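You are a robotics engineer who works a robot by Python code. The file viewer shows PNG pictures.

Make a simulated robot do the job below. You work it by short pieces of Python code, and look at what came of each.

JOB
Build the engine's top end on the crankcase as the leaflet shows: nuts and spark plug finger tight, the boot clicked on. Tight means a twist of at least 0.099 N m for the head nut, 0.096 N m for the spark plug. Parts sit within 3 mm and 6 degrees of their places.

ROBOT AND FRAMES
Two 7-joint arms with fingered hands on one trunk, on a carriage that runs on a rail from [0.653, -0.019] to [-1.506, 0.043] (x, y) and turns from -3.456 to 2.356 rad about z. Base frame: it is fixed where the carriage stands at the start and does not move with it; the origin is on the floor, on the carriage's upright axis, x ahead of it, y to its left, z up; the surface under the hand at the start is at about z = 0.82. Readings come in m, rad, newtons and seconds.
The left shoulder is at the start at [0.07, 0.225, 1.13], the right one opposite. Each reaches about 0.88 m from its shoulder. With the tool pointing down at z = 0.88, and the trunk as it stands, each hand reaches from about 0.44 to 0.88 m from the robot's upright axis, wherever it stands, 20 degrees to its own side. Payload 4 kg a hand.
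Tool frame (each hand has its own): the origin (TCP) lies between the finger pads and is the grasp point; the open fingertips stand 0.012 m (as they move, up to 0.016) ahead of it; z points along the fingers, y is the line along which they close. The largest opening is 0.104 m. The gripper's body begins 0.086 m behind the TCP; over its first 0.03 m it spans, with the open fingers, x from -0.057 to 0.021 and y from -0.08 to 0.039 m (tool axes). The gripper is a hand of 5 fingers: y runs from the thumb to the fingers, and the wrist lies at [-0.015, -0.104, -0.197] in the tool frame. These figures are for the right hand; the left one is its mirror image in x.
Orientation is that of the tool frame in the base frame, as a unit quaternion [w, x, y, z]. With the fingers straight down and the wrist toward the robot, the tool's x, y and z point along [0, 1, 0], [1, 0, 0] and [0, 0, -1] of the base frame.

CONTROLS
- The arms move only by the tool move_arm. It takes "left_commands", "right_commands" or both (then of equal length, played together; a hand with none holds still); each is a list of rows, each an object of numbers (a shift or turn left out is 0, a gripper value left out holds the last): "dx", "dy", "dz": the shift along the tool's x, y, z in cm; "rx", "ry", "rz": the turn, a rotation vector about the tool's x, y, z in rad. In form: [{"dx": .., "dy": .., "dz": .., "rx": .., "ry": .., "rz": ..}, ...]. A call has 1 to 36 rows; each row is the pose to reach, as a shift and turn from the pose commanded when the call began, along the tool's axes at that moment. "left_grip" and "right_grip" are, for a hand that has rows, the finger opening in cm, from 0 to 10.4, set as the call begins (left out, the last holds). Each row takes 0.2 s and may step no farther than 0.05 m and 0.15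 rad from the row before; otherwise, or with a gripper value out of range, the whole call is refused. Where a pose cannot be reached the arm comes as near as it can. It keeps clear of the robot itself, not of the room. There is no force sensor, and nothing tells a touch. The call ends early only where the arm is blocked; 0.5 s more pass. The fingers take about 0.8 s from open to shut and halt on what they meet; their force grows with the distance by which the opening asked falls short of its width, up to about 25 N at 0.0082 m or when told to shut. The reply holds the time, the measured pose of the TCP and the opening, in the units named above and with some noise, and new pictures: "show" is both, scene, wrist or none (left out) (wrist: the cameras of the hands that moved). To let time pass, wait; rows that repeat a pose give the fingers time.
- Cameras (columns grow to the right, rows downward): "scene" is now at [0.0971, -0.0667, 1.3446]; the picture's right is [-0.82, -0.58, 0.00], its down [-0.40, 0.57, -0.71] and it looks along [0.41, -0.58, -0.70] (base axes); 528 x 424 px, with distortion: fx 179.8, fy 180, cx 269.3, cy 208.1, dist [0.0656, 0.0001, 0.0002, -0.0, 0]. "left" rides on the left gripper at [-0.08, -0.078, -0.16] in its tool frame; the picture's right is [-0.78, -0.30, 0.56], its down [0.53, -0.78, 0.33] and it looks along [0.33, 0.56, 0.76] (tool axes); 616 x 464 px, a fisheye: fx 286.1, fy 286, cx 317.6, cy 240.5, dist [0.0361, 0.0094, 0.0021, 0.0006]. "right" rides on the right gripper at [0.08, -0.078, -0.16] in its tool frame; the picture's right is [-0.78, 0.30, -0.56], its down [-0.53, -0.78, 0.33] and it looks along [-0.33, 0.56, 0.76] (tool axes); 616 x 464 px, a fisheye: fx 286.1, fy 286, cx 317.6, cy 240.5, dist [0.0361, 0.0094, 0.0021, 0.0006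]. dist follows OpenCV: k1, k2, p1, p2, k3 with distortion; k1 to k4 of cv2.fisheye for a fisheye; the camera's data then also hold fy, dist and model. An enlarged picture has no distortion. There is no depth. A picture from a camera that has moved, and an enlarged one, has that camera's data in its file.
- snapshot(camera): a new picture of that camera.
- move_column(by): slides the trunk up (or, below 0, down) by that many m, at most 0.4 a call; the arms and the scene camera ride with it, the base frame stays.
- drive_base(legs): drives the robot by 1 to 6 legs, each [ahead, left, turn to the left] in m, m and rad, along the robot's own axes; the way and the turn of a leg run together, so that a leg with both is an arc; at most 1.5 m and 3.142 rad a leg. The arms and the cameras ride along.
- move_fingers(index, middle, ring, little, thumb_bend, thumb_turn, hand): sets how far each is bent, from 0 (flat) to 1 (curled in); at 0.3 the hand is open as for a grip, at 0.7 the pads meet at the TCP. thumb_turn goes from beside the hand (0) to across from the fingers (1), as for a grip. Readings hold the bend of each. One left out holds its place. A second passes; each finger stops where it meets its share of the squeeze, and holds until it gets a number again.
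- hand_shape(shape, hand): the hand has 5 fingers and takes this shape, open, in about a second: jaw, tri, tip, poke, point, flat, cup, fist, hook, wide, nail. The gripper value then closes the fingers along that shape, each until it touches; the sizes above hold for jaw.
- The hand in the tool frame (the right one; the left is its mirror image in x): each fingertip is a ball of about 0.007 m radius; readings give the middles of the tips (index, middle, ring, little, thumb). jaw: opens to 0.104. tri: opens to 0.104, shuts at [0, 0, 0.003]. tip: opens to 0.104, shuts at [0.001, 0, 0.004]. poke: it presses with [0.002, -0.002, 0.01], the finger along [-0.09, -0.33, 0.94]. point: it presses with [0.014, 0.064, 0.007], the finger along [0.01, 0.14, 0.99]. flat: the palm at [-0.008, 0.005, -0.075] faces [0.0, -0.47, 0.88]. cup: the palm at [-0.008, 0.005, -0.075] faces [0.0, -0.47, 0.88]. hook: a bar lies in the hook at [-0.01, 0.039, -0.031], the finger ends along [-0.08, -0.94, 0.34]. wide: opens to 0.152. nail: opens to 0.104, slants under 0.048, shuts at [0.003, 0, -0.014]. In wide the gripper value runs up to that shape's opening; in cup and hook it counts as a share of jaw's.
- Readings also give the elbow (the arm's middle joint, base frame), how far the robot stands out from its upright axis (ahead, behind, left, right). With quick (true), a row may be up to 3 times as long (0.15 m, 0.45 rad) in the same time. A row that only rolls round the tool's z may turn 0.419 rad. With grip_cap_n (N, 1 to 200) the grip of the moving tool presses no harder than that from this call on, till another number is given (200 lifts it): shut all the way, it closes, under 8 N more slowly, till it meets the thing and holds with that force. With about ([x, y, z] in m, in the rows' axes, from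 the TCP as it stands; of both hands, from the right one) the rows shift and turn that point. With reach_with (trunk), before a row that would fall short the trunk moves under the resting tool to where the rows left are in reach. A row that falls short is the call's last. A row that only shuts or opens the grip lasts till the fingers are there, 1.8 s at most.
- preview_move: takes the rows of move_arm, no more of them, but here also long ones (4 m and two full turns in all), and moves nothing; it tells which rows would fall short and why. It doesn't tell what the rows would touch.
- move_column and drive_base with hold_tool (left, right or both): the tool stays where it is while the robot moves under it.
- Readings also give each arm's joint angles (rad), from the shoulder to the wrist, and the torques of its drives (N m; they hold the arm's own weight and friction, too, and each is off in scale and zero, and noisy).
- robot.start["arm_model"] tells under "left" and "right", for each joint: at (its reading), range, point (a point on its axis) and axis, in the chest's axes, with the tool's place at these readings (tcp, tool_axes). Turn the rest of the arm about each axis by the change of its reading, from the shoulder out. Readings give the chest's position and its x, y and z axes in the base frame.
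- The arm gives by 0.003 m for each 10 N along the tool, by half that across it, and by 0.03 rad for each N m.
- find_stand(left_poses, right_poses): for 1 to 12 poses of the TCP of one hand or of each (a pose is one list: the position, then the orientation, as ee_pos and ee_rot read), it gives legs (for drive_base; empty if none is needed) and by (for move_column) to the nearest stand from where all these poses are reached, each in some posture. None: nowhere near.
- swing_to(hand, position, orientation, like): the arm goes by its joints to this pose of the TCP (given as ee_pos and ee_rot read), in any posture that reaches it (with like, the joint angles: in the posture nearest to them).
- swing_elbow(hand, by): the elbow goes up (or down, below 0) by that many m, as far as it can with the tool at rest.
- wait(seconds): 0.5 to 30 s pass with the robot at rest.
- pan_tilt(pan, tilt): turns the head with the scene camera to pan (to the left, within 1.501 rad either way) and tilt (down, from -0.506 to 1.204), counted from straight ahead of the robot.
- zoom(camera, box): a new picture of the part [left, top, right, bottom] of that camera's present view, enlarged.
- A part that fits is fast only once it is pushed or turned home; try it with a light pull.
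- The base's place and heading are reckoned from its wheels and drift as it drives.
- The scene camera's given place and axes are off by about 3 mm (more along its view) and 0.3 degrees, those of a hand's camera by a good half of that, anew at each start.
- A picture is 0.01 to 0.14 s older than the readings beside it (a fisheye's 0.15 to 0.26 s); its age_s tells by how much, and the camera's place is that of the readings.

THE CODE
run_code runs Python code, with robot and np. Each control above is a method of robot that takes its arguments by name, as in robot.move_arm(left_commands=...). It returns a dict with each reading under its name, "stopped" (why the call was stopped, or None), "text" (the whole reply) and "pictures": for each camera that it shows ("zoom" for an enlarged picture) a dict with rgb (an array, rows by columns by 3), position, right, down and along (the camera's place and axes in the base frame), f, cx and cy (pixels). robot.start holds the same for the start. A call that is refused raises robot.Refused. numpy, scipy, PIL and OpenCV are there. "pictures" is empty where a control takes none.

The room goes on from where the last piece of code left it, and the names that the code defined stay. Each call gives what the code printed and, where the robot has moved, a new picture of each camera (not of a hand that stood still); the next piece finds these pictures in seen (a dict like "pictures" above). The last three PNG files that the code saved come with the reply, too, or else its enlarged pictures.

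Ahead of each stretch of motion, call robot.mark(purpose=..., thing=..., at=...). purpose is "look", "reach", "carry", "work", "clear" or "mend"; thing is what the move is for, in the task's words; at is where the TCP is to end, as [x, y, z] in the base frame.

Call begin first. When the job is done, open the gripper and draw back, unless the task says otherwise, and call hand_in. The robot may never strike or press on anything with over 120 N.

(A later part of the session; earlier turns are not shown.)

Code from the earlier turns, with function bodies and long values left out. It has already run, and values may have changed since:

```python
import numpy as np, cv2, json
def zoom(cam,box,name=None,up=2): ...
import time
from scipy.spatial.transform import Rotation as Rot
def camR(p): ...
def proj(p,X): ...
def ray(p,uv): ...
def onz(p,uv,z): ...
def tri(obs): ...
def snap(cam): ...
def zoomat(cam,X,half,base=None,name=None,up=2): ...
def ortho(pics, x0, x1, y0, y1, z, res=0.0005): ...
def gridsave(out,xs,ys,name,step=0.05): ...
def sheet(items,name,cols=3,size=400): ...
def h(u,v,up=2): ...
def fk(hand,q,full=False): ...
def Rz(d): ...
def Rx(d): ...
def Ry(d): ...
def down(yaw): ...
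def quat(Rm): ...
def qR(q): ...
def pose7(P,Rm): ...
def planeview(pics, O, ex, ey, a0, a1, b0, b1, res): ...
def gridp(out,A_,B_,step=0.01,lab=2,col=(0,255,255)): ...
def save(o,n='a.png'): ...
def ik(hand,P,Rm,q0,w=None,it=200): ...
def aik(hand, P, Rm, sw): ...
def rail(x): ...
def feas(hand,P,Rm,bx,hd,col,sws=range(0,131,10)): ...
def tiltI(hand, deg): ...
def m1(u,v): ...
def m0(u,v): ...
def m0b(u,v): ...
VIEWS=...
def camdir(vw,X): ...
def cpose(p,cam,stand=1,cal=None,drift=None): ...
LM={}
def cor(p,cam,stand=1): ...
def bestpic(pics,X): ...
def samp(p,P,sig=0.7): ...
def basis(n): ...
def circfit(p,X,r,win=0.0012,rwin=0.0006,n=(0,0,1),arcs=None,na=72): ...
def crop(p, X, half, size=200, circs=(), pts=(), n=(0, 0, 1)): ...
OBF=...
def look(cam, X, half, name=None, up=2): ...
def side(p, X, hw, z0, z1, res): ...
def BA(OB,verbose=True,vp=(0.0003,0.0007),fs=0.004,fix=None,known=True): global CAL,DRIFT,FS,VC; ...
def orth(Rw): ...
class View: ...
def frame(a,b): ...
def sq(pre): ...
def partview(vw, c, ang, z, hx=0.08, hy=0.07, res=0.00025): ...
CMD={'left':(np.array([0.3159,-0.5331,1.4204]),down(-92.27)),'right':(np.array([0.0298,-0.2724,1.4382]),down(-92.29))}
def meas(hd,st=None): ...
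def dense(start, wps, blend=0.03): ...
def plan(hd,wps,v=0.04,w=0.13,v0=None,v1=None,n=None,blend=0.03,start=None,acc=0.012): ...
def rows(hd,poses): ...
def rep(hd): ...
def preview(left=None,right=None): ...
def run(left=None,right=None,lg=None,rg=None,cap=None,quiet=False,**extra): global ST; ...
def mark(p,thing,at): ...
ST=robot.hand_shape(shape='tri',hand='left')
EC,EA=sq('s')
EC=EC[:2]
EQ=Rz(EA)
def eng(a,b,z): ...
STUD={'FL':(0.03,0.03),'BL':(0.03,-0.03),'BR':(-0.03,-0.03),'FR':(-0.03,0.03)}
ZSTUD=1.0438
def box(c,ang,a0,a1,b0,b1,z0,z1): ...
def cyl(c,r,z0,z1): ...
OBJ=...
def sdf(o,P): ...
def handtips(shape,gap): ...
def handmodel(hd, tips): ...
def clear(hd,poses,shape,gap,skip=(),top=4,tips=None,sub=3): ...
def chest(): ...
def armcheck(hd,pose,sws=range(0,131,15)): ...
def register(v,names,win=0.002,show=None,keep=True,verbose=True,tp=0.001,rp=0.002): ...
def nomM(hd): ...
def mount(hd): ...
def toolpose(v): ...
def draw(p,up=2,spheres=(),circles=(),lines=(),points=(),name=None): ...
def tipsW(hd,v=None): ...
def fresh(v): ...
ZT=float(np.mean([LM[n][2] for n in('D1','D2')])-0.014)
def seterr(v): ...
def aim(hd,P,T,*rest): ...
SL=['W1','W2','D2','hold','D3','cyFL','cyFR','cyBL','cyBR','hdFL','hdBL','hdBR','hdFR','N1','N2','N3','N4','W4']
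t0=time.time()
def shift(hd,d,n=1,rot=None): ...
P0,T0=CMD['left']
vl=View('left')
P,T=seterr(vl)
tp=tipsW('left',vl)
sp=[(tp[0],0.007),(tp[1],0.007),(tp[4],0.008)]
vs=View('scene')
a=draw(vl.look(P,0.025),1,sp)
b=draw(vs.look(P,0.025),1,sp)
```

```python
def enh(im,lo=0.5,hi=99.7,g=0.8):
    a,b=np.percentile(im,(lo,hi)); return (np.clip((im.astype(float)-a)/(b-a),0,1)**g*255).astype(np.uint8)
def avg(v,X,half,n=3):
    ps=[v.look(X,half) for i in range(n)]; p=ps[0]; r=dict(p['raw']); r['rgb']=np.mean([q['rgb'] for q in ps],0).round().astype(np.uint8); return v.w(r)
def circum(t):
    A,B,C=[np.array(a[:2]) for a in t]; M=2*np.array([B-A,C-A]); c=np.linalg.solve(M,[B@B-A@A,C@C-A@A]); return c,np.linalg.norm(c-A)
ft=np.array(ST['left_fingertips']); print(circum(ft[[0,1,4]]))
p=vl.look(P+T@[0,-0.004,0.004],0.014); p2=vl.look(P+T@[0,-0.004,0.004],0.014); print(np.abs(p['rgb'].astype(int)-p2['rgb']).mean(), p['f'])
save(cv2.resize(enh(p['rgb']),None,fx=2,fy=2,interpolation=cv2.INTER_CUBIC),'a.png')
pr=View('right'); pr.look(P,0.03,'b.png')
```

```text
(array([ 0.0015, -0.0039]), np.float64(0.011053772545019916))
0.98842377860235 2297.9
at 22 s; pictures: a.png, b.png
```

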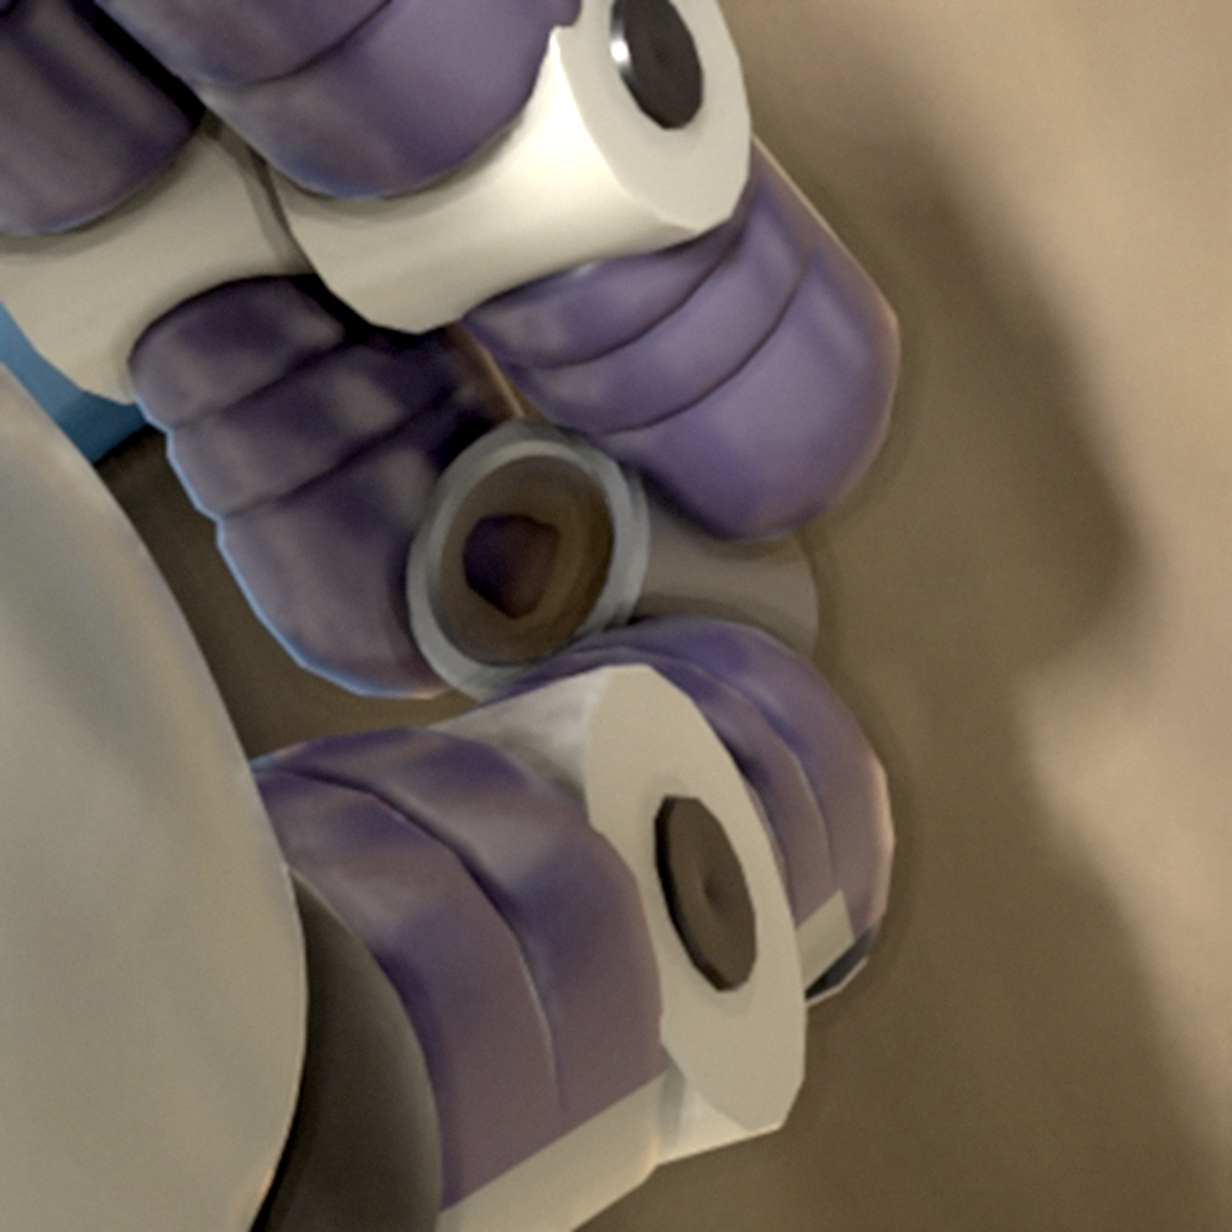

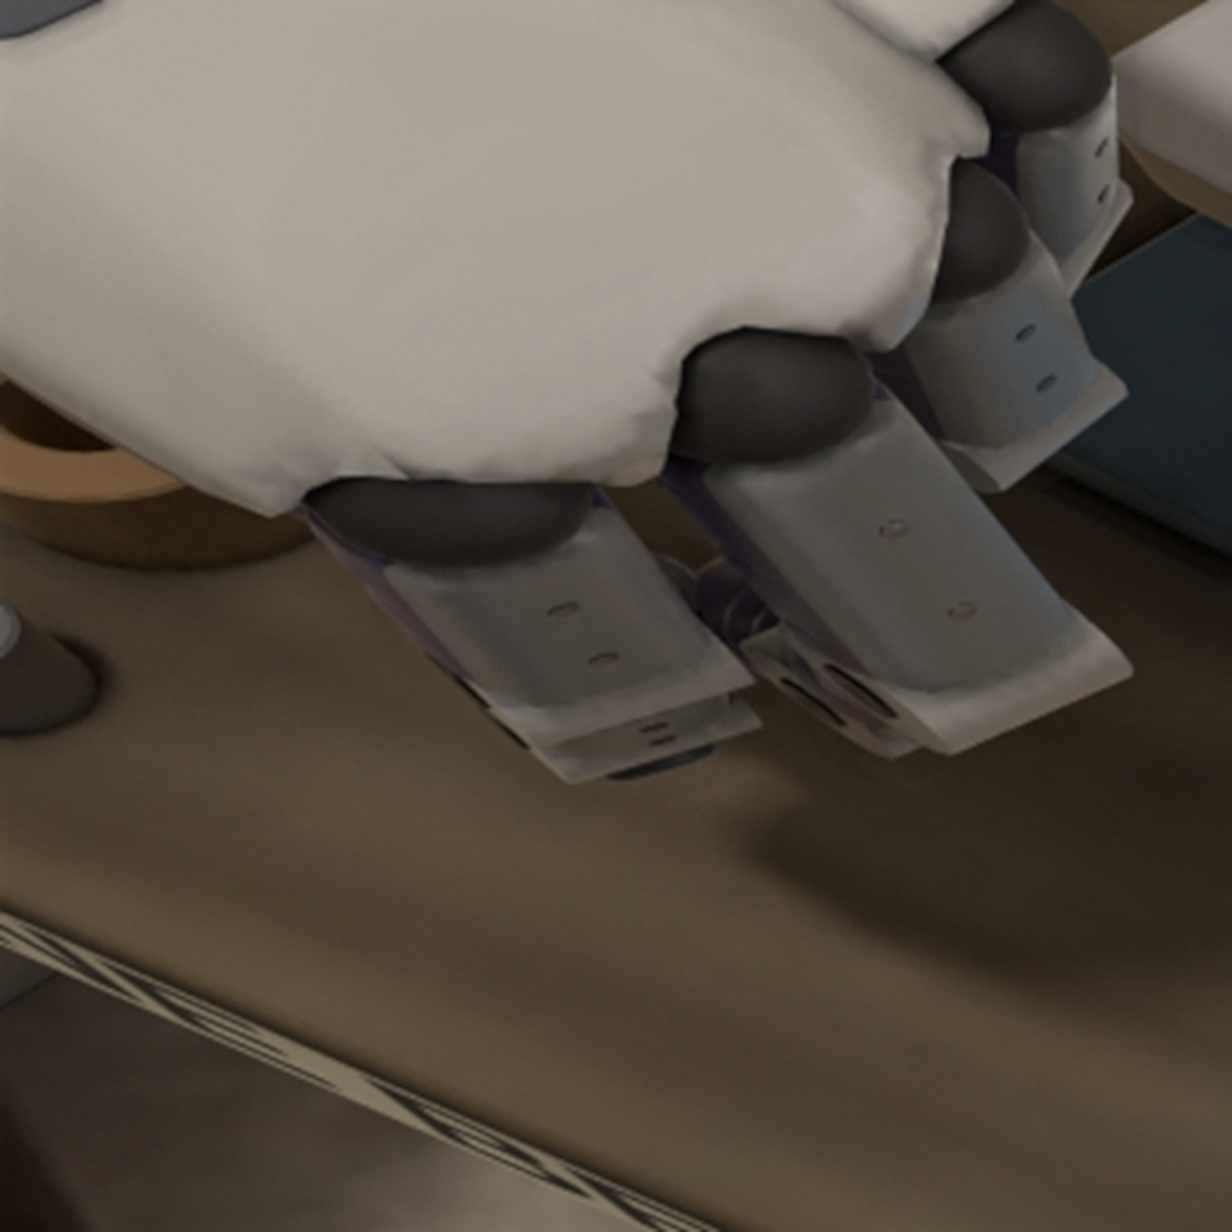

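```python
def world():
    global EC,EA,EQ,ZSTUD,ZT
    c,EA=sq('s'); EC=c[:2]; EQ=Rz(EA); ZSTUD=c[2]; ZT=float(LM['hold'][2]-0.016)
world(); print(EC,EA,ZSTUD,ZT)
del OBJ['D1']
T=down(-185); S=eng(*STUD['FL'],ZSTUD); hov=S+[0,0,0.013+0.008]-T@np.array([0.0015,-0.0035,0])
pl=plan('left',[([0.556,-0.352,0.94],T,0.03),([0.553,-0.362,1.085],T,0.04),(np.r_[hov[:2],1.085],T,0.02),(hov,T)],v=0.035)
print(len(pl),clear('left',pl,'tri',0.008))
run(left=pl,lg=0,cap=5); ft=np.array(ST['left_fingertips']); print(ft,circum(ft[[0,1,4]]))
vl=View('left'); vs=View('scene'); P,T=toolpose(vl)
p=vl.look(P+T@[0,-0.004,0.012],0.022); save(cv2.resize(enh(p['rgb']),None,fx=2,fy=2,interpolation=cv2.INTER_CUBIC),'a.png')
vs.look(P,0.04,'b.png');
```

```text
[ 0.4855 -0.4634] -1.306447739988398 1.0428920472091492 0.8174248408130635
12 [(10.7, 'studFL', 'thumb'), (37.4, 'studFR', 'f1'), (40.8, 'piston', 'palm'), (41.5, 'case', 'f3')]
t 24.5
left at [ 0.5112 -0.4329  1.0637] err mm [-1.7 -0.6 -0.2] rot mrad [ 1.6  4.2 -3.3] gap 0.0036 q [1.004, 0.955, -1.107, 2.061, 1.67, -1.175, -0.663] elbow [0.8798, -0.2841, 1.2244] chest z 1.3292
  > left joints allow a turn about the tool's z of: [2.967, -2.967]
[[-0.0083  0.0036  0.0031]
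 [ 0.0089  0.0041  0.0037]
 [ 0.0254 -0.0037 -0.0642]
 [ 0.0362 -0.006  -0.0702]
 [-0.0003 -0.0148  0.0016]] (array([ 0.0005, -0.0035]), np.float64(0.011322274550593047))
at 25 s; pictures: scene, left, a.png, b.png
```

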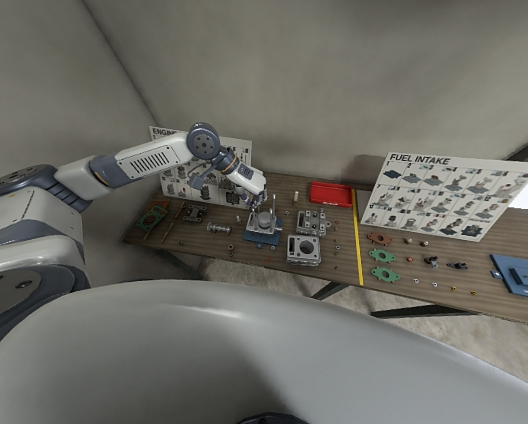

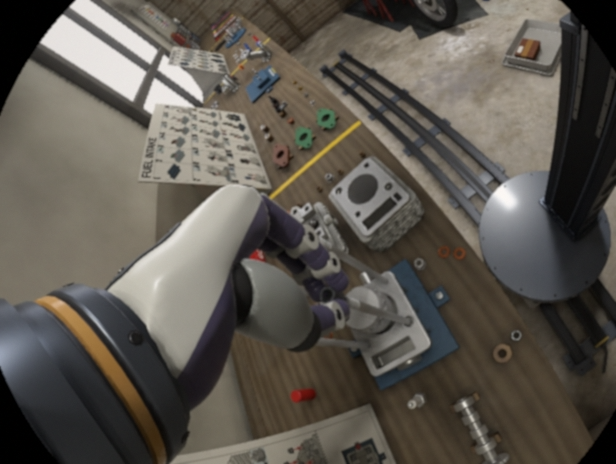

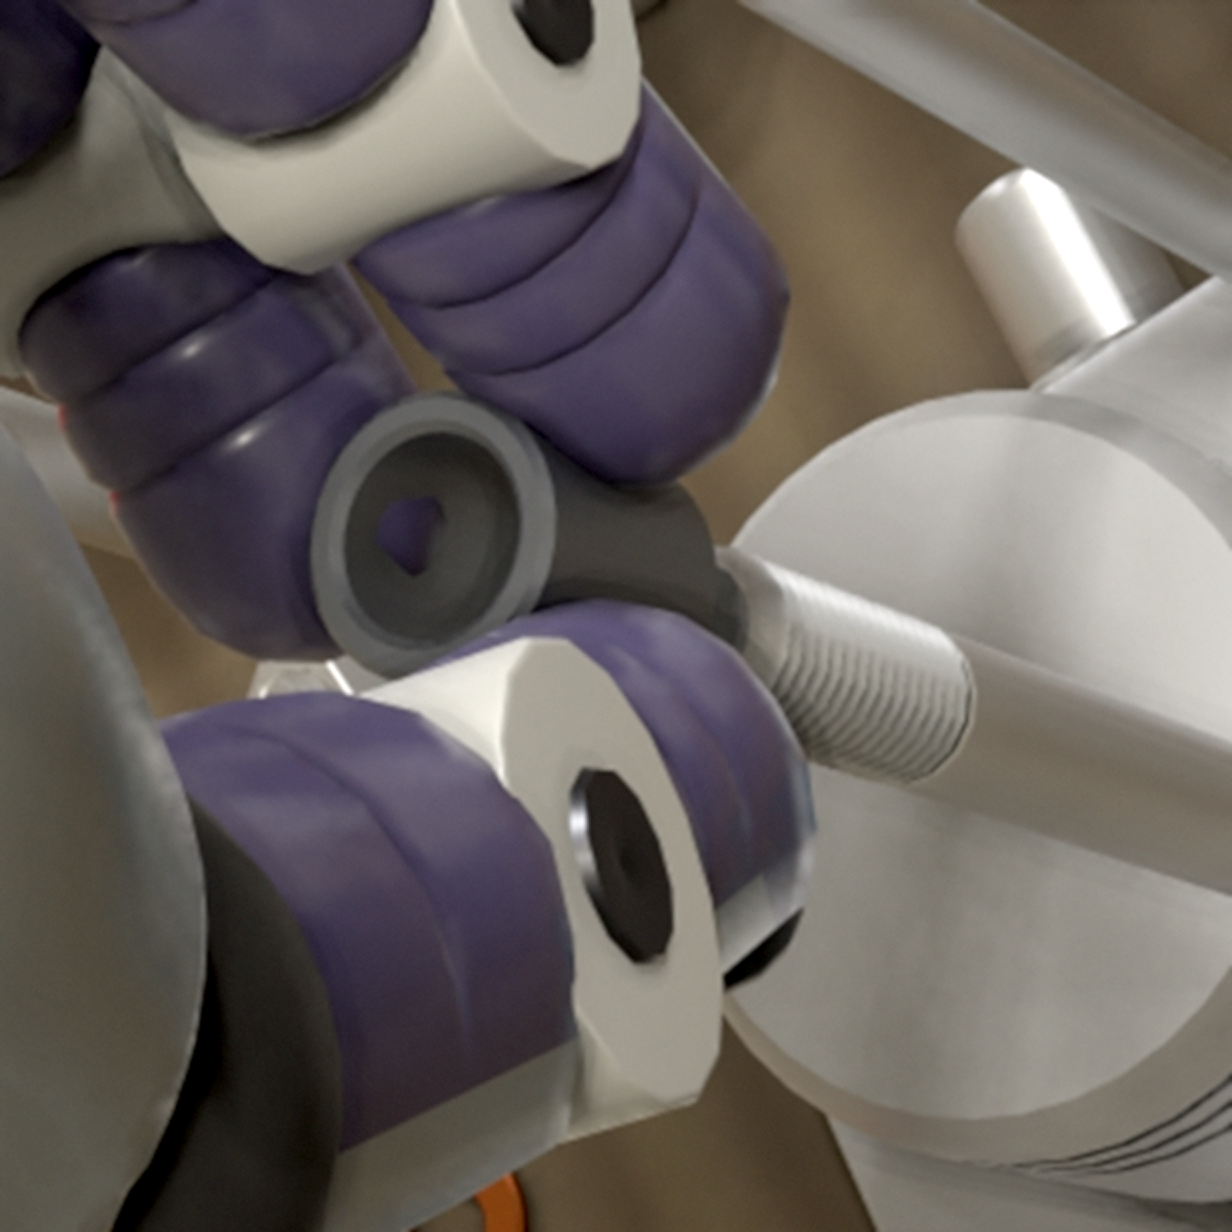

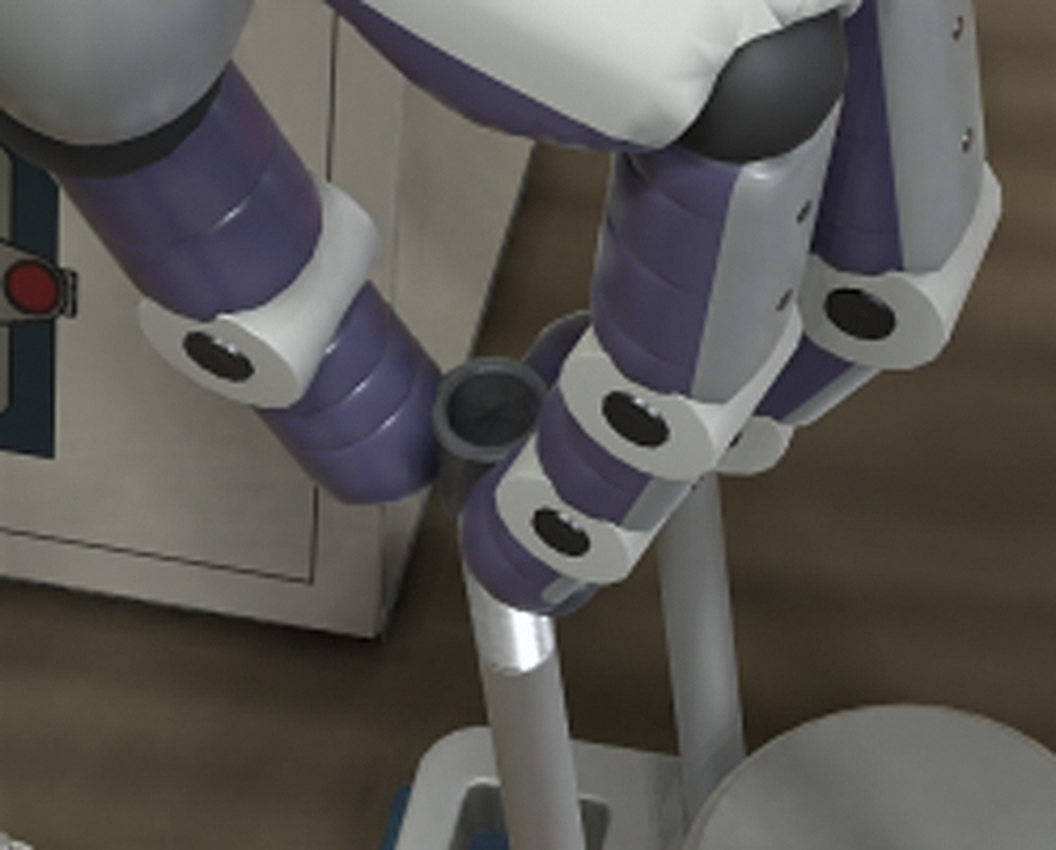

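```python
register(vl,['W1','W2','hold','D2','cyFL','cyFR','cyBL','cyBR','N1','scF','bore']); register(vs,SL)
def studfit(p,S,z0,z1,r=0.004,win=0.002):
    # lateral offset (along ex) of a vertical rod near S, from both silhouette edges, z0..z1 absolute
    d=np.array(S)-p['position']; d[2]=0; D=np.linalg.norm(d); d/=D; ex=np.array([d[1],-d[0],0])
    xs=np.arange(-r-win-0.001,r+win+0.001,0.00003); zs=np.linspace(z0,z1,30)
    Pp=np.r_[S[:2],0]+xs[None,:,None]*ex+zs[:,None,None]*np.array([0,0,1.]); I=samp(p,Pp)
    G=(np.linalg.norm(np.gradient(I,axis=1),axis=-1)/(I.mean(-1)+40)); G=np.sqrt(G).mean(0)
    os_=np.arange(-win,win,0.00002); rs=np.arange(r-0.00025,r+0.00025,0.00002)
    sc=np.interp(os_[:,None]-rs,xs,G)*np.interp(os_[:,None]+rs,xs,G); i=np.unravel_index(sc.argmax(),sc.shape)
    return os_[i[0]],rs[i[1]],ex
def planes(L):
    A=np.array([e[:2] for o,e in L]); return np.linalg.lstsq(A,np.array([o for o,e in L]),rcond=None)[0]
P,T=seterr(vl); S=eng(*STUD['FL'],ZSTUD)
C0=P+T@np.array([0.0005,-0.0035,-0.0015])
pl_=vl.look(S-[0,0,0.0],0.03); ps_=vs.look(S-[0,0,0.01],0.04)
f1=studfit(pl_,S,ZSTUD-0.045,ZSTUD-0.025); f2=studfit(ps_,S,ZSTUD-0.06,ZSTUD-0.03); print(f1,f2)
Sx=S+np.r_[planes([(f1[0],f1[2]),(f2[0],f2[2])]),0]; print('stud',Sx,Sx-S)
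c1,r1,q1=circfit(pl_,C0,0.0043,win=0.003,rwin=0.0003); c2,r2,q2=circfit(ps_,C0,0.0043,win=0.002,rwin=0.0003); print(c1,r1,c2,r2)
Ct,rs=tri([(pl_,proj(pl_,c1)),(ps_,proj(ps_,c2))]); print('top',Ct,rs,'in tool',T.T@(Ct-P)*1000,'rel stud',(Ct-Sx)*1000)
cc=[(Ct,0.0043),(Ct,0.006),(Ct-[0,0,0.014],0.006,None,(255,0,255)),(Sx,0.003,None,(0,255,255)),(Sx-[0,0,0.022],0.004,None,(0,255,255))]
a=draw(vl.look(Ct-[0,0,0.015],0.02),1,circles=cc); b=draw(vs.look(Ct-[0,0,0.015],0.025),1,circles=cc); sheet([a,b],'a.png',2,800)
```

```text
left reg [ 1.32 -0.25 -1.87  0.53 -0.75  2.3 ] {'W1': 0.34, 'W2': 0.09, 'hold': 0.32, 'D2': 0.25, 'cyFL': 0.13, 'cyFR': 0.15, 'cyBL': 0.11, 'cyBR': 0.17, 'N1': 0.14, 'scF': 0.11, 'bore': 0.16}
scene reg [ 0.07 -0.06  0.06  0.09 -0.17  0.23] {'W1': 0.08, 'W2': 0.0, 'D2': 0.07, 'hold': 0.06, 'D3': 0.06, 'cyFL': 0.02, 'cyFR': 0.09, 'cyBL': 0.09, 'cyBR': 0.05, 'hdFL': 0.03, 'hdBL': 0.03, 'hdBR': 0.04, 'hdFR': 0.05, 'N1': 0.0, 'N2': 0.01, 'N3': 0.03, 'N4': 0.03, 'W4': 0.08}
left true [ 0.5124 -0.433   1.0627] err mm [-0.46 -0.72 -1.17] rot [-0.8  3.9 -2.8]
(np.float64(0.00012000000000000552), np.float64(0.00379), array([-0.6573,  0.7536,  0.    ])) (np.float64(-0.00011999999999999511), np.float64(0.0039700000000000004), array([-0.9436, -0.3311,  0.    ]))
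stud [ 0.5163 -0.4339  1.0429] [0.0001 0.0002 0.    ]
[ 0.5161 -0.4338  1.0642] 0.004279833316421469 [ 0.5151 -0.4339  1.0642] 0.004231253088633731
top [ 0.5154 -0.4345  1.063 ] [0.14, 0.14] in tool [ 1.2264 -3.0787 -0.287 ] rel stud [-0.9087 -0.6251 20.1036]
at 25 s; pictures: a.png
```

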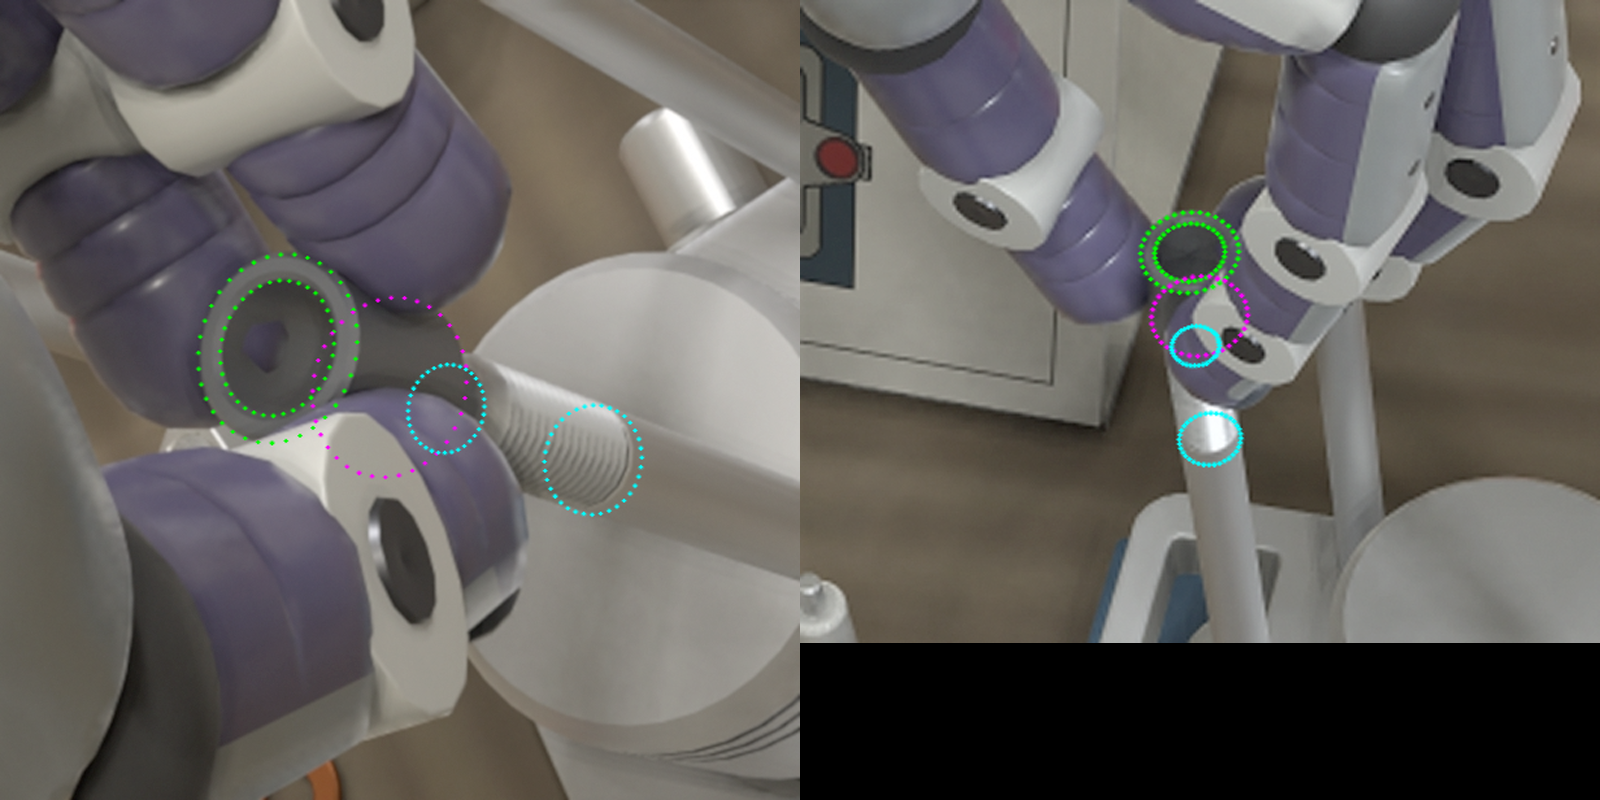

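```python
LL=['W1','W2','hold','D2','cyFL','cyFR','cyBL','cyBR','N1','scF']
def ringmeas(hd,stud,Ctool,r=0.0043,ro=0.006,hgt=0.014,hl=None,sl=None,pic=True,zr=((0.045,0.025),(0.06,0.03)),arcs=(None,None),win=0.0015):
    global vh,vs
    vh=View(hd); vs=View('scene'); register(vh,hl or LL,verbose=False); register(vs,sl or SL,keep=False,verbose=False)
    P,T=seterr(vh); S=eng(*STUD[stud],ZSTUD); C0=P+T@np.array(Ctool)
    p1=vh.look(S,0.035); p2=vs.look(S-[0,0,0.01],0.045)
    f1=studfit(p1,S,ZSTUD-zr[0][0],ZSTUD-zr[0][1],win=0.0012); f2=studfit(p2,S,ZSTUD-zr[1][0],ZSTUD-zr[1][1],win=0.0012)
    Sx=S+np.r_[planes([(f1[0],f1[2]),(f2[0],f2[2])]),0]
    c1,r1,q1=circfit(p1,C0,r,win=win,rwin=0.0002,arcs=arcs[0]); c2,r2,q2=circfit(p2,C0,r,win=win,rwin=0.0002,arcs=arcs[1])
    Ct,rs=tri([(p1,proj(p1,c1)),(p2,proj(p2,c2))]); ct=T.T@(Ct-P)
    print('stud-map',np.round((Sx-S)*1000,2),'r',round(f1[1]*1e3,2),round(f2[1]*1e3,2),'ring r',round(r1*1e3,2),round(r2*1e3,2),'miss',rs[0],'in tool',np.round(ct*1000,2),'rel stud',np.round((Ct-Sx)*1000,2))
    if pic:
        cc=[(Ct,r),(Ct,ro),(Ct-[0,0,hgt],ro,None,(255,0,255)),(Sx,0.003,None,(0,255,255)),(Sx-[0,0,0.02],0.004,None,(0,255,255))]
        a=draw(vh.look(Ct-[0,0,0.012],0.018),1,circles=cc); b=draw(vs.look(Ct-[0,0,0.012],0.022),1,circles=cc); sheet([a,b],'a.png',2,640)
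    return Ct-Sx,ct
run(left=shift('left',[0.0009,0.0006,-0.004],2))
d,ct=ringmeas('left','FL',[0.0012,-0.0031,-0.0003])
```

```text
t 25.5
left at [ 0.5125 -0.432   1.0605] err mm [-1.3 -0.3  0.6] rot mrad [ 1.6  4.2 -3.3] gap 0.0036 q [0.995, 0.96, -1.108, 2.066, 1.665, -1.168, -0.667] elbow [0.882, -0.2835, 1.2227] chest z 1.3292
  > left joints allow a turn about the tool's z of: [2.967, -1.92]
left true [ 0.513  -0.4306  1.0596] err mm [-0.8   1.13 -0.31] rot [-0.6  4.  -3.2]
stud-map [0.15 0.24 0.  ] r 3.95 3.95 ring r 4.32 4.26 miss 0.3 in tool [ 1.09 -3.33 -0.9 ] rel stud [-0.18  1.9  17.58]
at 25 s; pictures: scene, left, a.png
```

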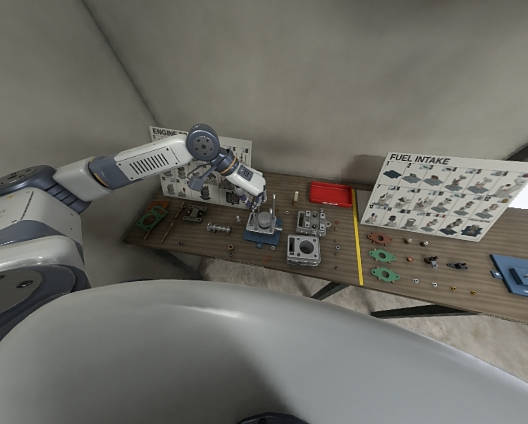

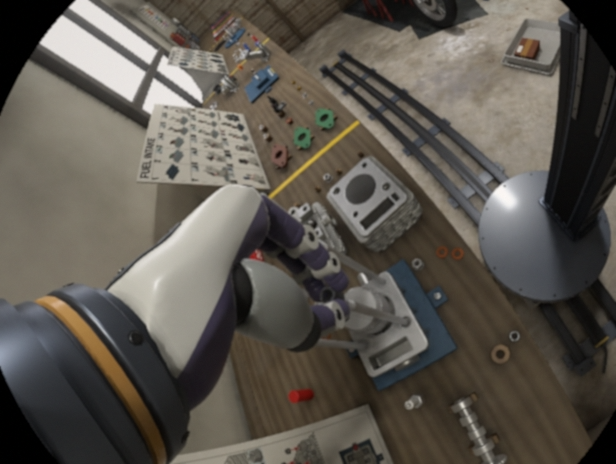

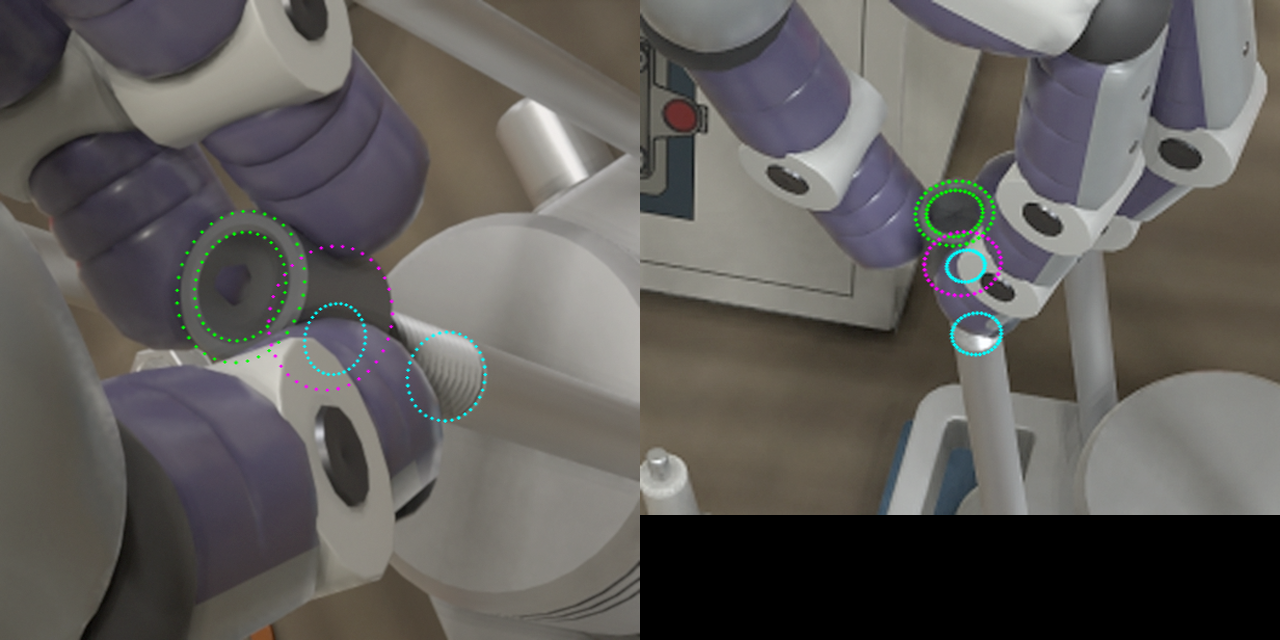

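```python
e=BA(OBF,vp=(0.001,0.0015),fs=1e-6); world()
for k,V in VIEWS.items():
    if V['cam']=='left' and V['stand']==1:
        v=View('left',V['pics'],1,VC[k]); P,T=toolpose(v); v2=View('left',V['pics'],1); P2,T2=toolpose(v2)
        print(k,'true',P,'true-reported mm',np.round((P-P2)*1000,2),'rot',np.round(Rot.from_matrix(T@T2.T).as_rotvec()*1000,1))
C,Rc=chest()
for q in([1.004, 0.955, -1.107, 2.061, 1.67, -1.175, -0.663],ST['left_joint angles']):
    P,T=fk('left',q); print(C+Rc@P, Rot.from_matrix(Rc@T@CMD['left'][1].T).as_rotvec()*1000)
print(ST['text'])
```

```text
scene [-0.305   1.2733 -3.2402  3.529  -2.915   6.7206] +- [0.94 1.15 1.18 1.29 1.45 1.71]
left [-2.0158  1.3737  0.6836 -1.3472 -3.0507  2.6691] +- [1.01 0.8  1.07 1.35 1.28 1.56]
right [-0.2767  2.252  -0.2688  0.125  -0.232  -5.748 ] +- [1.05 1.1  1.16 1.45 1.15 1.68]
fs [-0. -0.  0.] cost 47.979772632307856
{'l0': [0.14, 0.5, -0.06, 0.03, 0.02, 0.6], 'l1': [0.01, -0.64, 0.48, 1.1, -0.36, 0.04], 'l11': [-0.44, 0.26, 0.01, -0.19, -0.07, 0.25], 'l2': [-0.65, -1.23, -0.13, 0.13, -0.31, 0.76], 'l5': [-1.4, 0.31, -1.95, -0.06, -0.5, 0.09], 'l7': [0.93, -0.87, 0.18, 0.3, 0.78, 0.34], 'l8': [-0.07, 0.82, 0.47, -0.74, -0.13, -0.25], 'l9': [0.71, 1.3, 0.76, -0.9, -0.08, -1.29], 'r0': [-0.0, -0.41, 0.57, 0.79, -0.96, 0.55], 'r1': [-0.1, 0.51, -0.4, -0.3, 0.55, -0.98], 'r4': [0.01, 0.59, -0.26, -0.43, 0.32, -0.66], 's0': [0.23, -0.06, -0.01, -0.13, -0.11, 0.37], 's1': [-0.13, 0.35, -0.25, 0.61, 0.31, 0.28], 's10': [-0.05, -0.06, 0.01, -0.02, -0.15, 0.01], 's3': [-0.01, -0.07, -0.07, -0.08, -0.18, -0.03], 's6': [-0.08, -0.02, 0.01, -0.07, -0.12, -0.11]}
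{0: array([-0.0007,  0.0007,  0.0001])} median mm 0.08749390296004352 worst [('s0', 'sFL', 2.42), ('s0', 'sFR', 1.54), ('s1', 'sBR', 0.86), ('s0', 'gC', 0.79), ('r0', 'gD', 0.59), ('s0', 'gA', 0.53)]
l1 true [ 0.3155 -0.5328  1.4199] true-reported mm [-0.27 -0.96 -0.08] rot [-1.   0.1 -0.5]
l2 true [ 0.5507 -0.3552  0.8729] true-reported mm [-1.11  0.23  0.92] rot [-0.6  0.1 -0.6]
l5 true [ 0.5493 -0.362   0.8349] true-reported mm [ 0.84 -0.75  2.21] rot [-0.4  0.2  0.1]
l7 true [ 0.5502 -0.3604  0.8314] true-reported mm [-0.39  1.31 -0.43] rot [ 0.5 -0.3 -0.7]
l8 true [ 0.549  -0.3597  0.8601] true-reported mm [ 0.4  -0.77 -0.61] rot [-0.2 -0.4  0.6]
l9 true [ 0.5117 -0.4332  1.0632] true-reported mm [ 0.89 -0.55 -1.46] rot [ 0.4 -0.3  1.5]
l11 true [ 0.5123 -0.4308  1.0601] true-reported mm [ 0.04 -0.52  0.16] rot [-0.3 -0.2 -0.1]
[ 0.511  -0.4342  1.0636] [ 1.1513  4.5297 -3.5969]
[ 0.5118 -0.4324  1.0606] [-0.0522  5.4421 -4.3715]
t: 25.5
left_ee_pos: [0.5125, -0.432, 1.0605]
left_ee_rot: [-0.001, -0.674, 0.738, 0.002]
left_finger_gap: 0.0036
left_shape: tri
left_bend: [0.71, 0.71, 1.0, 1.0, 0.65, 1.0]
left_fingertips: [[-0.0083, 0.0036, 0.0031], [0.0089, 0.0041, 0.0037], [0.0254, -0.0037, -0.0642], [0.0362, -0.006, -0.0702], [-0.0003, -0.0148, 0.0016]]
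left_joint angles: [0.995, 0.96, -1.108, 2.066, 1.665, -1.168, -0.667]
left_joint torques: [9.89, 5.13, 6.12, 2.43, 0.6, 0.88, -0.13]
left_elbow: [0.882, -0.2835, 1.2227]
right_ee_pos: [0.031, -0.2719, 1.4383]
right_ee_rot: [0.0, 1.0, -0.02, 0.0]
right_finger_gap: 0.1036
right_shape: jaw
right_bend: [0.3, 0.3, 0.3, 0.3, 0.3, 0.97]
right_fingertips: [[0.0058, 0.0583, 0.0029], [-0.0113, 0.0584, 0.0038], [-0.0281, 0.0585, -0.0002], [-0.0431, 0.0572, -0.0188], [-0.0001, -0.059, 0.0022]]
right_joint angles: [0.883, 2.115, 0.079, 2.128, 2.196, -1.56, 0.508]
right_joint torques: [-0.75, 8.68, 2.57, -4.01, -0.21, 0.57, 0.04]
right_elbow: [-0.1129, 0.0639, 1.4541]
left joints allow a turn about the tool's z of: [2.967, -1.92]
trunk travel left (down, up): [-0.825, 0.115]
robot x, y, heading: [0.4019, -0.0138, -1.613]
stands out: [0.489, 0.228, 0.568, 2.128]
chest position: [0.3992, -0.0122, 1.3292]
chest axes: [[-0.0398, -0.9992, 0.0], [0.9992, -0.0398, 0.0], [0.0, 0.0, 1.0]]
head pan, tilt: [0.201, 1.002]
at 25 s; pictures: none, as the robot has not moved
```

```python
run(left=shift('left',[0.0002,-0.0015,-0.002],2))
d,ct=ringmeas('left','FL',[0.0012,-0.0032,-0.0006])
```

```text
t 26.2
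left at [ 0.513  -0.4334  1.0576] err mm [-1.  -0.2 -0.3] rot mrad [ 4.4  4.1 -3.3] gap 0.0036 q [0.991, 0.958, -1.11, 2.059, 1.663, -1.166, -0.674] elbow [0.8819, -0.2814, 1.2201] chest z 1.3292
  > left joints allow a turn about the tool's z of: [2.967, -1.92]
left true [ 0.5124 -0.4317  1.058 ] err mm [-1.53  1.56  0.08] rot [-1.1  4.  -3.1]
stud-map [0.01 0.46 0.  ] r 3.75 3.95 ring r 4.29 4.26 miss 0.13 in tool [ 0.58 -3.5  -1.34] rel stud [-0.03  1.26 16.34]
at 26 s; pictures: scene, a.png
```

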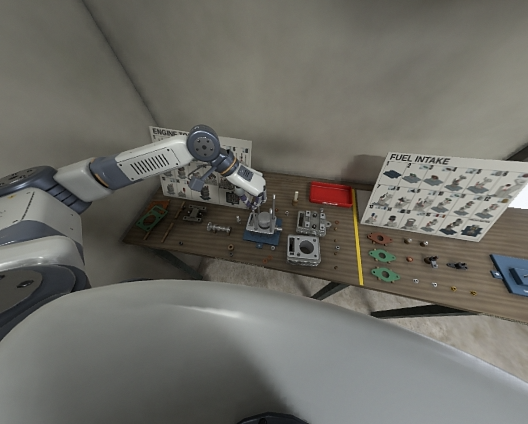

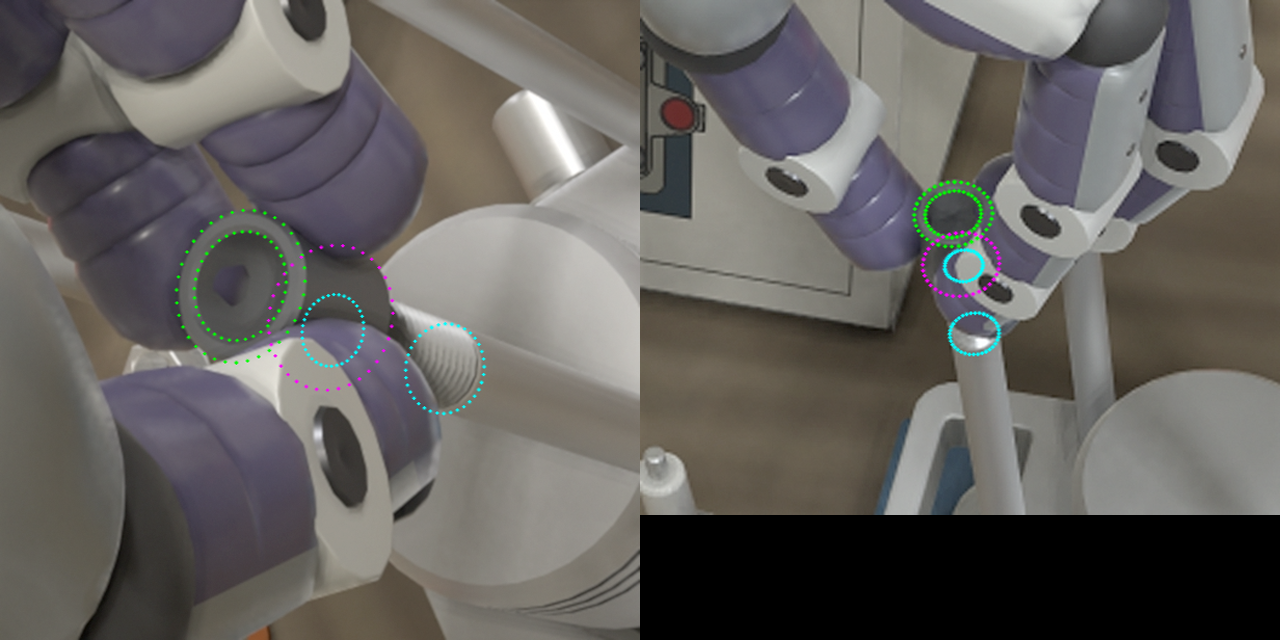

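```python
def ringmeas(hd,stud,Ctool,r=0.0043,ro=0.006,hgt=0.014,hl=None,sl=None,pic=True,zr=((0.045,0.025),(0.06,0.03)),arcs=(None,None),win=0.0015,rst=0.00395):
    global vh,vs
    vh=View(hd); vs=View('scene'); register(vh,hl or LL,verbose=False); register(vs,sl or SL,keep=False,verbose=False)
    P,T=seterr(vh); S=eng(*STUD[stud],ZSTUD); C0=P+T@np.array(Ctool)
    p1=vh.look(S,0.035); p2=vs.look(S-[0,0,0.01],0.045)
    f1=studfit(p1,S,ZSTUD-zr[0][0],ZSTUD-zr[0][1],r=rst,win=0.0012); f2=studfit(p2,S,ZSTUD-zr[1][0],ZSTUD-zr[1][1],r=rst,win=0.0012)
    Sx=S+np.r_[planes([(f1[0],f1[2]),(f2[0],f2[2])]),0]
    c1,r1,q1=circfit(p1,C0,r,win=win,rwin=0.0002,arcs=arcs[0]); c2,r2,q2=circfit(p2,C0,r,win=win,rwin=0.0002,arcs=arcs[1])
    Ct,rs=tri([(p1,proj(p1,c1)),(p2,proj(p2,c2))]); ct=T.T@(Ct-P)
    l1=(c1-Sx)@f1[2]; l2=(c2-Sx)@f2[2]; dxy=planes([(l1,f1[2]),(l2,f2[2])])
    print('stud-map',np.round((Sx-S)*1000,2),'r',round(f1[1]*1e3,2),round(f2[1]*1e3,2),'ring r',round(r1*1e3,2),round(r2*1e3,2),'miss',rs[0],'in tool',np.round(ct*1000,2),'lat',round(l1*1e3,2),round(l2*1e3,2),'OFFSET',np.round(dxy*1000,2),'top over stud',round((Ct-Sx)[2]*1000,2))
    if pic:
        cc=[(Ct,r),(Ct,ro),(Ct-[0,0,hgt],ro,None,(255,0,255)),(Sx,0.003,None,(0,255,255)),(Sx-[0,0,0.02],0.004,None,(0,255,255))]
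        a=draw(vh.look(Ct-[0,0,0.012],0.018),1,circles=cc); b=draw(vs.look(Ct-[0,0,0.012],0.022),1,circles=cc); sheet([a,b],'a.png',2,640)
    return np.r_[dxy,(Ct-Sx)[2]],ct
def studfit(p,S,z0,z1,r=0.00395,win=0.002,rw=0.00008):
    d=np.array(S)-p['position']; d[2]=0; D=np.linalg.norm(d); d/=D; ex=np.array([d[1],-d[0],0])
    xs=np.arange(-r-win-0.001,r+win+0.001,0.00003); zs=np.linspace(z0,z1,30)
    Pp=np.r_[S[:2],0]+xs[None,:,None]*ex+zs[:,None,None]*np.array([0,0,1.]); I=samp(p,Pp)
    G=(np.linalg.norm(np.gradient(I,axis=1),axis=-1)/(I.mean(-1)+40)); G=np.sqrt(G).mean(0)
    os_=np.arange(-win,win,0.00002); rs=np.arange(r-rw,r+rw,0.00002)
    sc=np.interp(os_[:,None]-rs,xs,G)*np.interp(os_[:,None]+rs,xs,G); i=np.unravel_index(sc.argmax(),sc.shape)
    return os_[i[0]],rs[i[1]],ex
P0,T0=CMD['left']
run(left=[(P0+[0,-0.0011,-0.001],T0),(P0+[0,-0.0011,-0.0025],T0),(P0+[0,-0.0011,-0.004],T0),(P0+[0,-0.0011,-0.0055],T0)]); print(ST['left_fingertips'])
d,ct=ringmeas('left','FL',[0.001,-0.0033,-0.0008])
```

```text
t 27.1
left at [ 0.5139 -0.4342  1.0539] err mm [-0.1  0.1  1.5] rot mrad [ 1.6  4.2 -3.3] gap 0.0035 q [0.984, 0.96, -1.112, 2.054, 1.66, -1.161, -0.682] elbow [0.8844, -0.2804, 1.2177] chest z 1.3292
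  > left joints allow a turn about the tool's z of: [2.793, -1.92]
[[-0.0083, 0.0036, 0.0031], [0.0089, 0.0041, 0.0037], [0.0254, -0.0037, -0.0642], [0.0362, -0.006, -0.0702], [-0.0003, -0.0148, 0.0016]]
left true [ 0.5129 -0.4325  1.0542] err mm [-1.02  1.8   1.85] rot [-0.3  5.6 -4. ]
stud-map [-0.03  0.34  0.  ] r 3.95 3.97 ring r 4.34 4.22 miss 0.12 in tool [ 0.42 -3.7  -1.61] lat 0.07 -0.86 OFFSET [0.67 0.68] top over stud 12.87
at 27 s; pictures: scene, left, a.png
```

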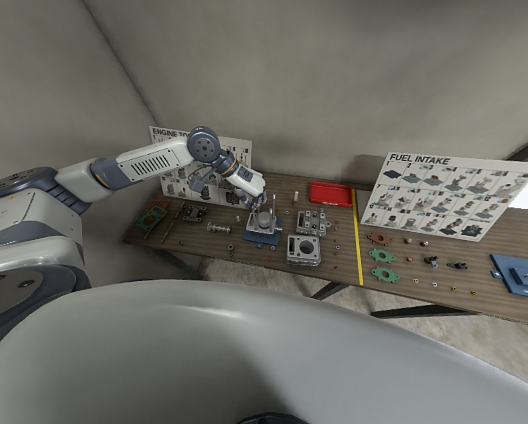

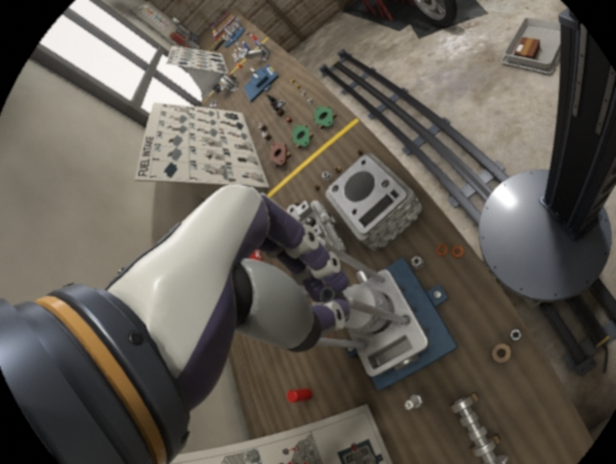

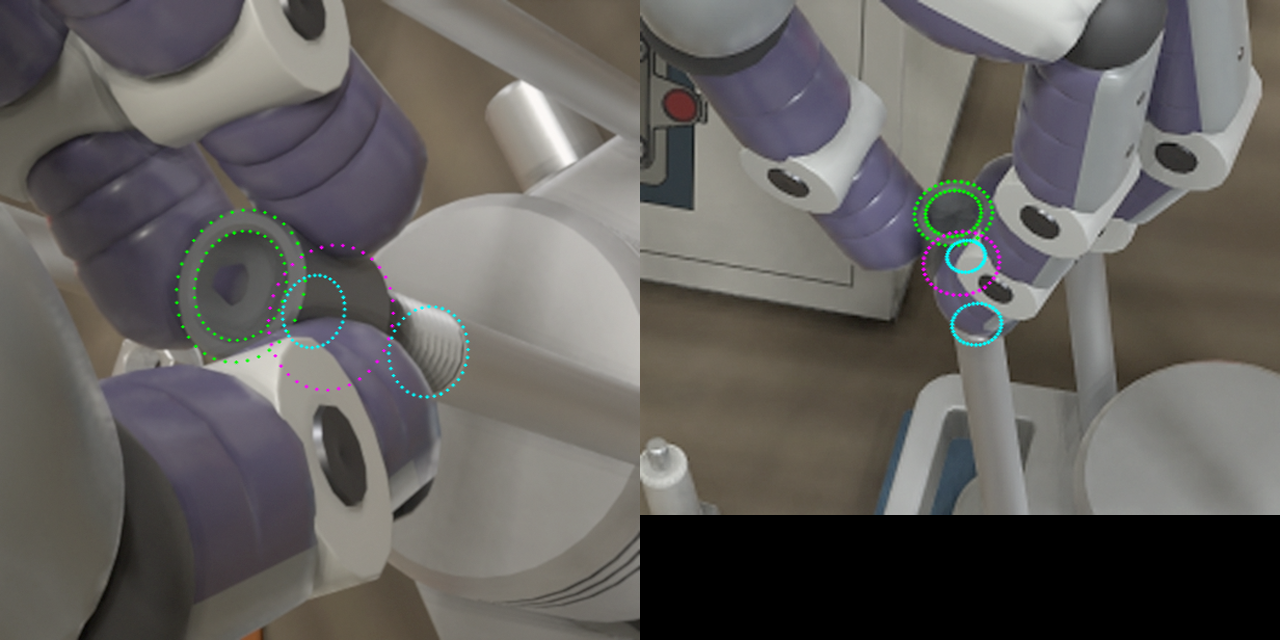

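```python
print(ST['left_joint torques'])
P0,T0=CMD['left']
run(left=[(P0+[-0.0007,-0.0008,z],T0) for z in(-0.0005,-0.002,-0.004,-0.006)]); print(ST['left_fingertips'],ST['left_joint torques'])
d,ct=ringmeas('left','FL',[0.0006,-0.0035,-0.0014])
```

```text
[9.7, 4.01, 6.41, 3.16, 0.57, 0.76, -0.04]
t 28.4
left at [ 0.5126 -0.4332  1.0453] err mm [-0.7  1.9 -1.1] rot mrad [ 1.6  4.2 -3.3] gap 0.0036 q [0.972, 0.956, -1.119, 2.049, 1.648, -1.15, -0.689] elbow [0.883, -0.2806, 1.2181] chest z 1.3292
  > left joints allow a turn about the tool's z of: [2.793, -1.92]
[[-0.0086, 0.0022, 0.0041], [0.0089, 0.0041, 0.0037], [0.0252, -0.0048, -0.0641], [0.0362, -0.006, -0.0702], [-0.0003, -0.0148, 0.0016]] [9.83, 3.81, 6.38, 2.72, 0.7, 0.6, -0.08]
left true [ 0.5125 -0.433   1.0466] err mm [-0.77  2.08  0.19] rot [ 0.4  3.6 -3.9]
stud-map [0.04 0.43 0.  ] r 3.91 3.93 ring r 4.33 4.2 miss 0.88 in tool [ 1.41 -3.87 -0.12] lat -1.35 -0.38 OFFSET [ 0.78 -1.11] top over stud 3.73
at 28 s; pictures: scene, left, a.png
```

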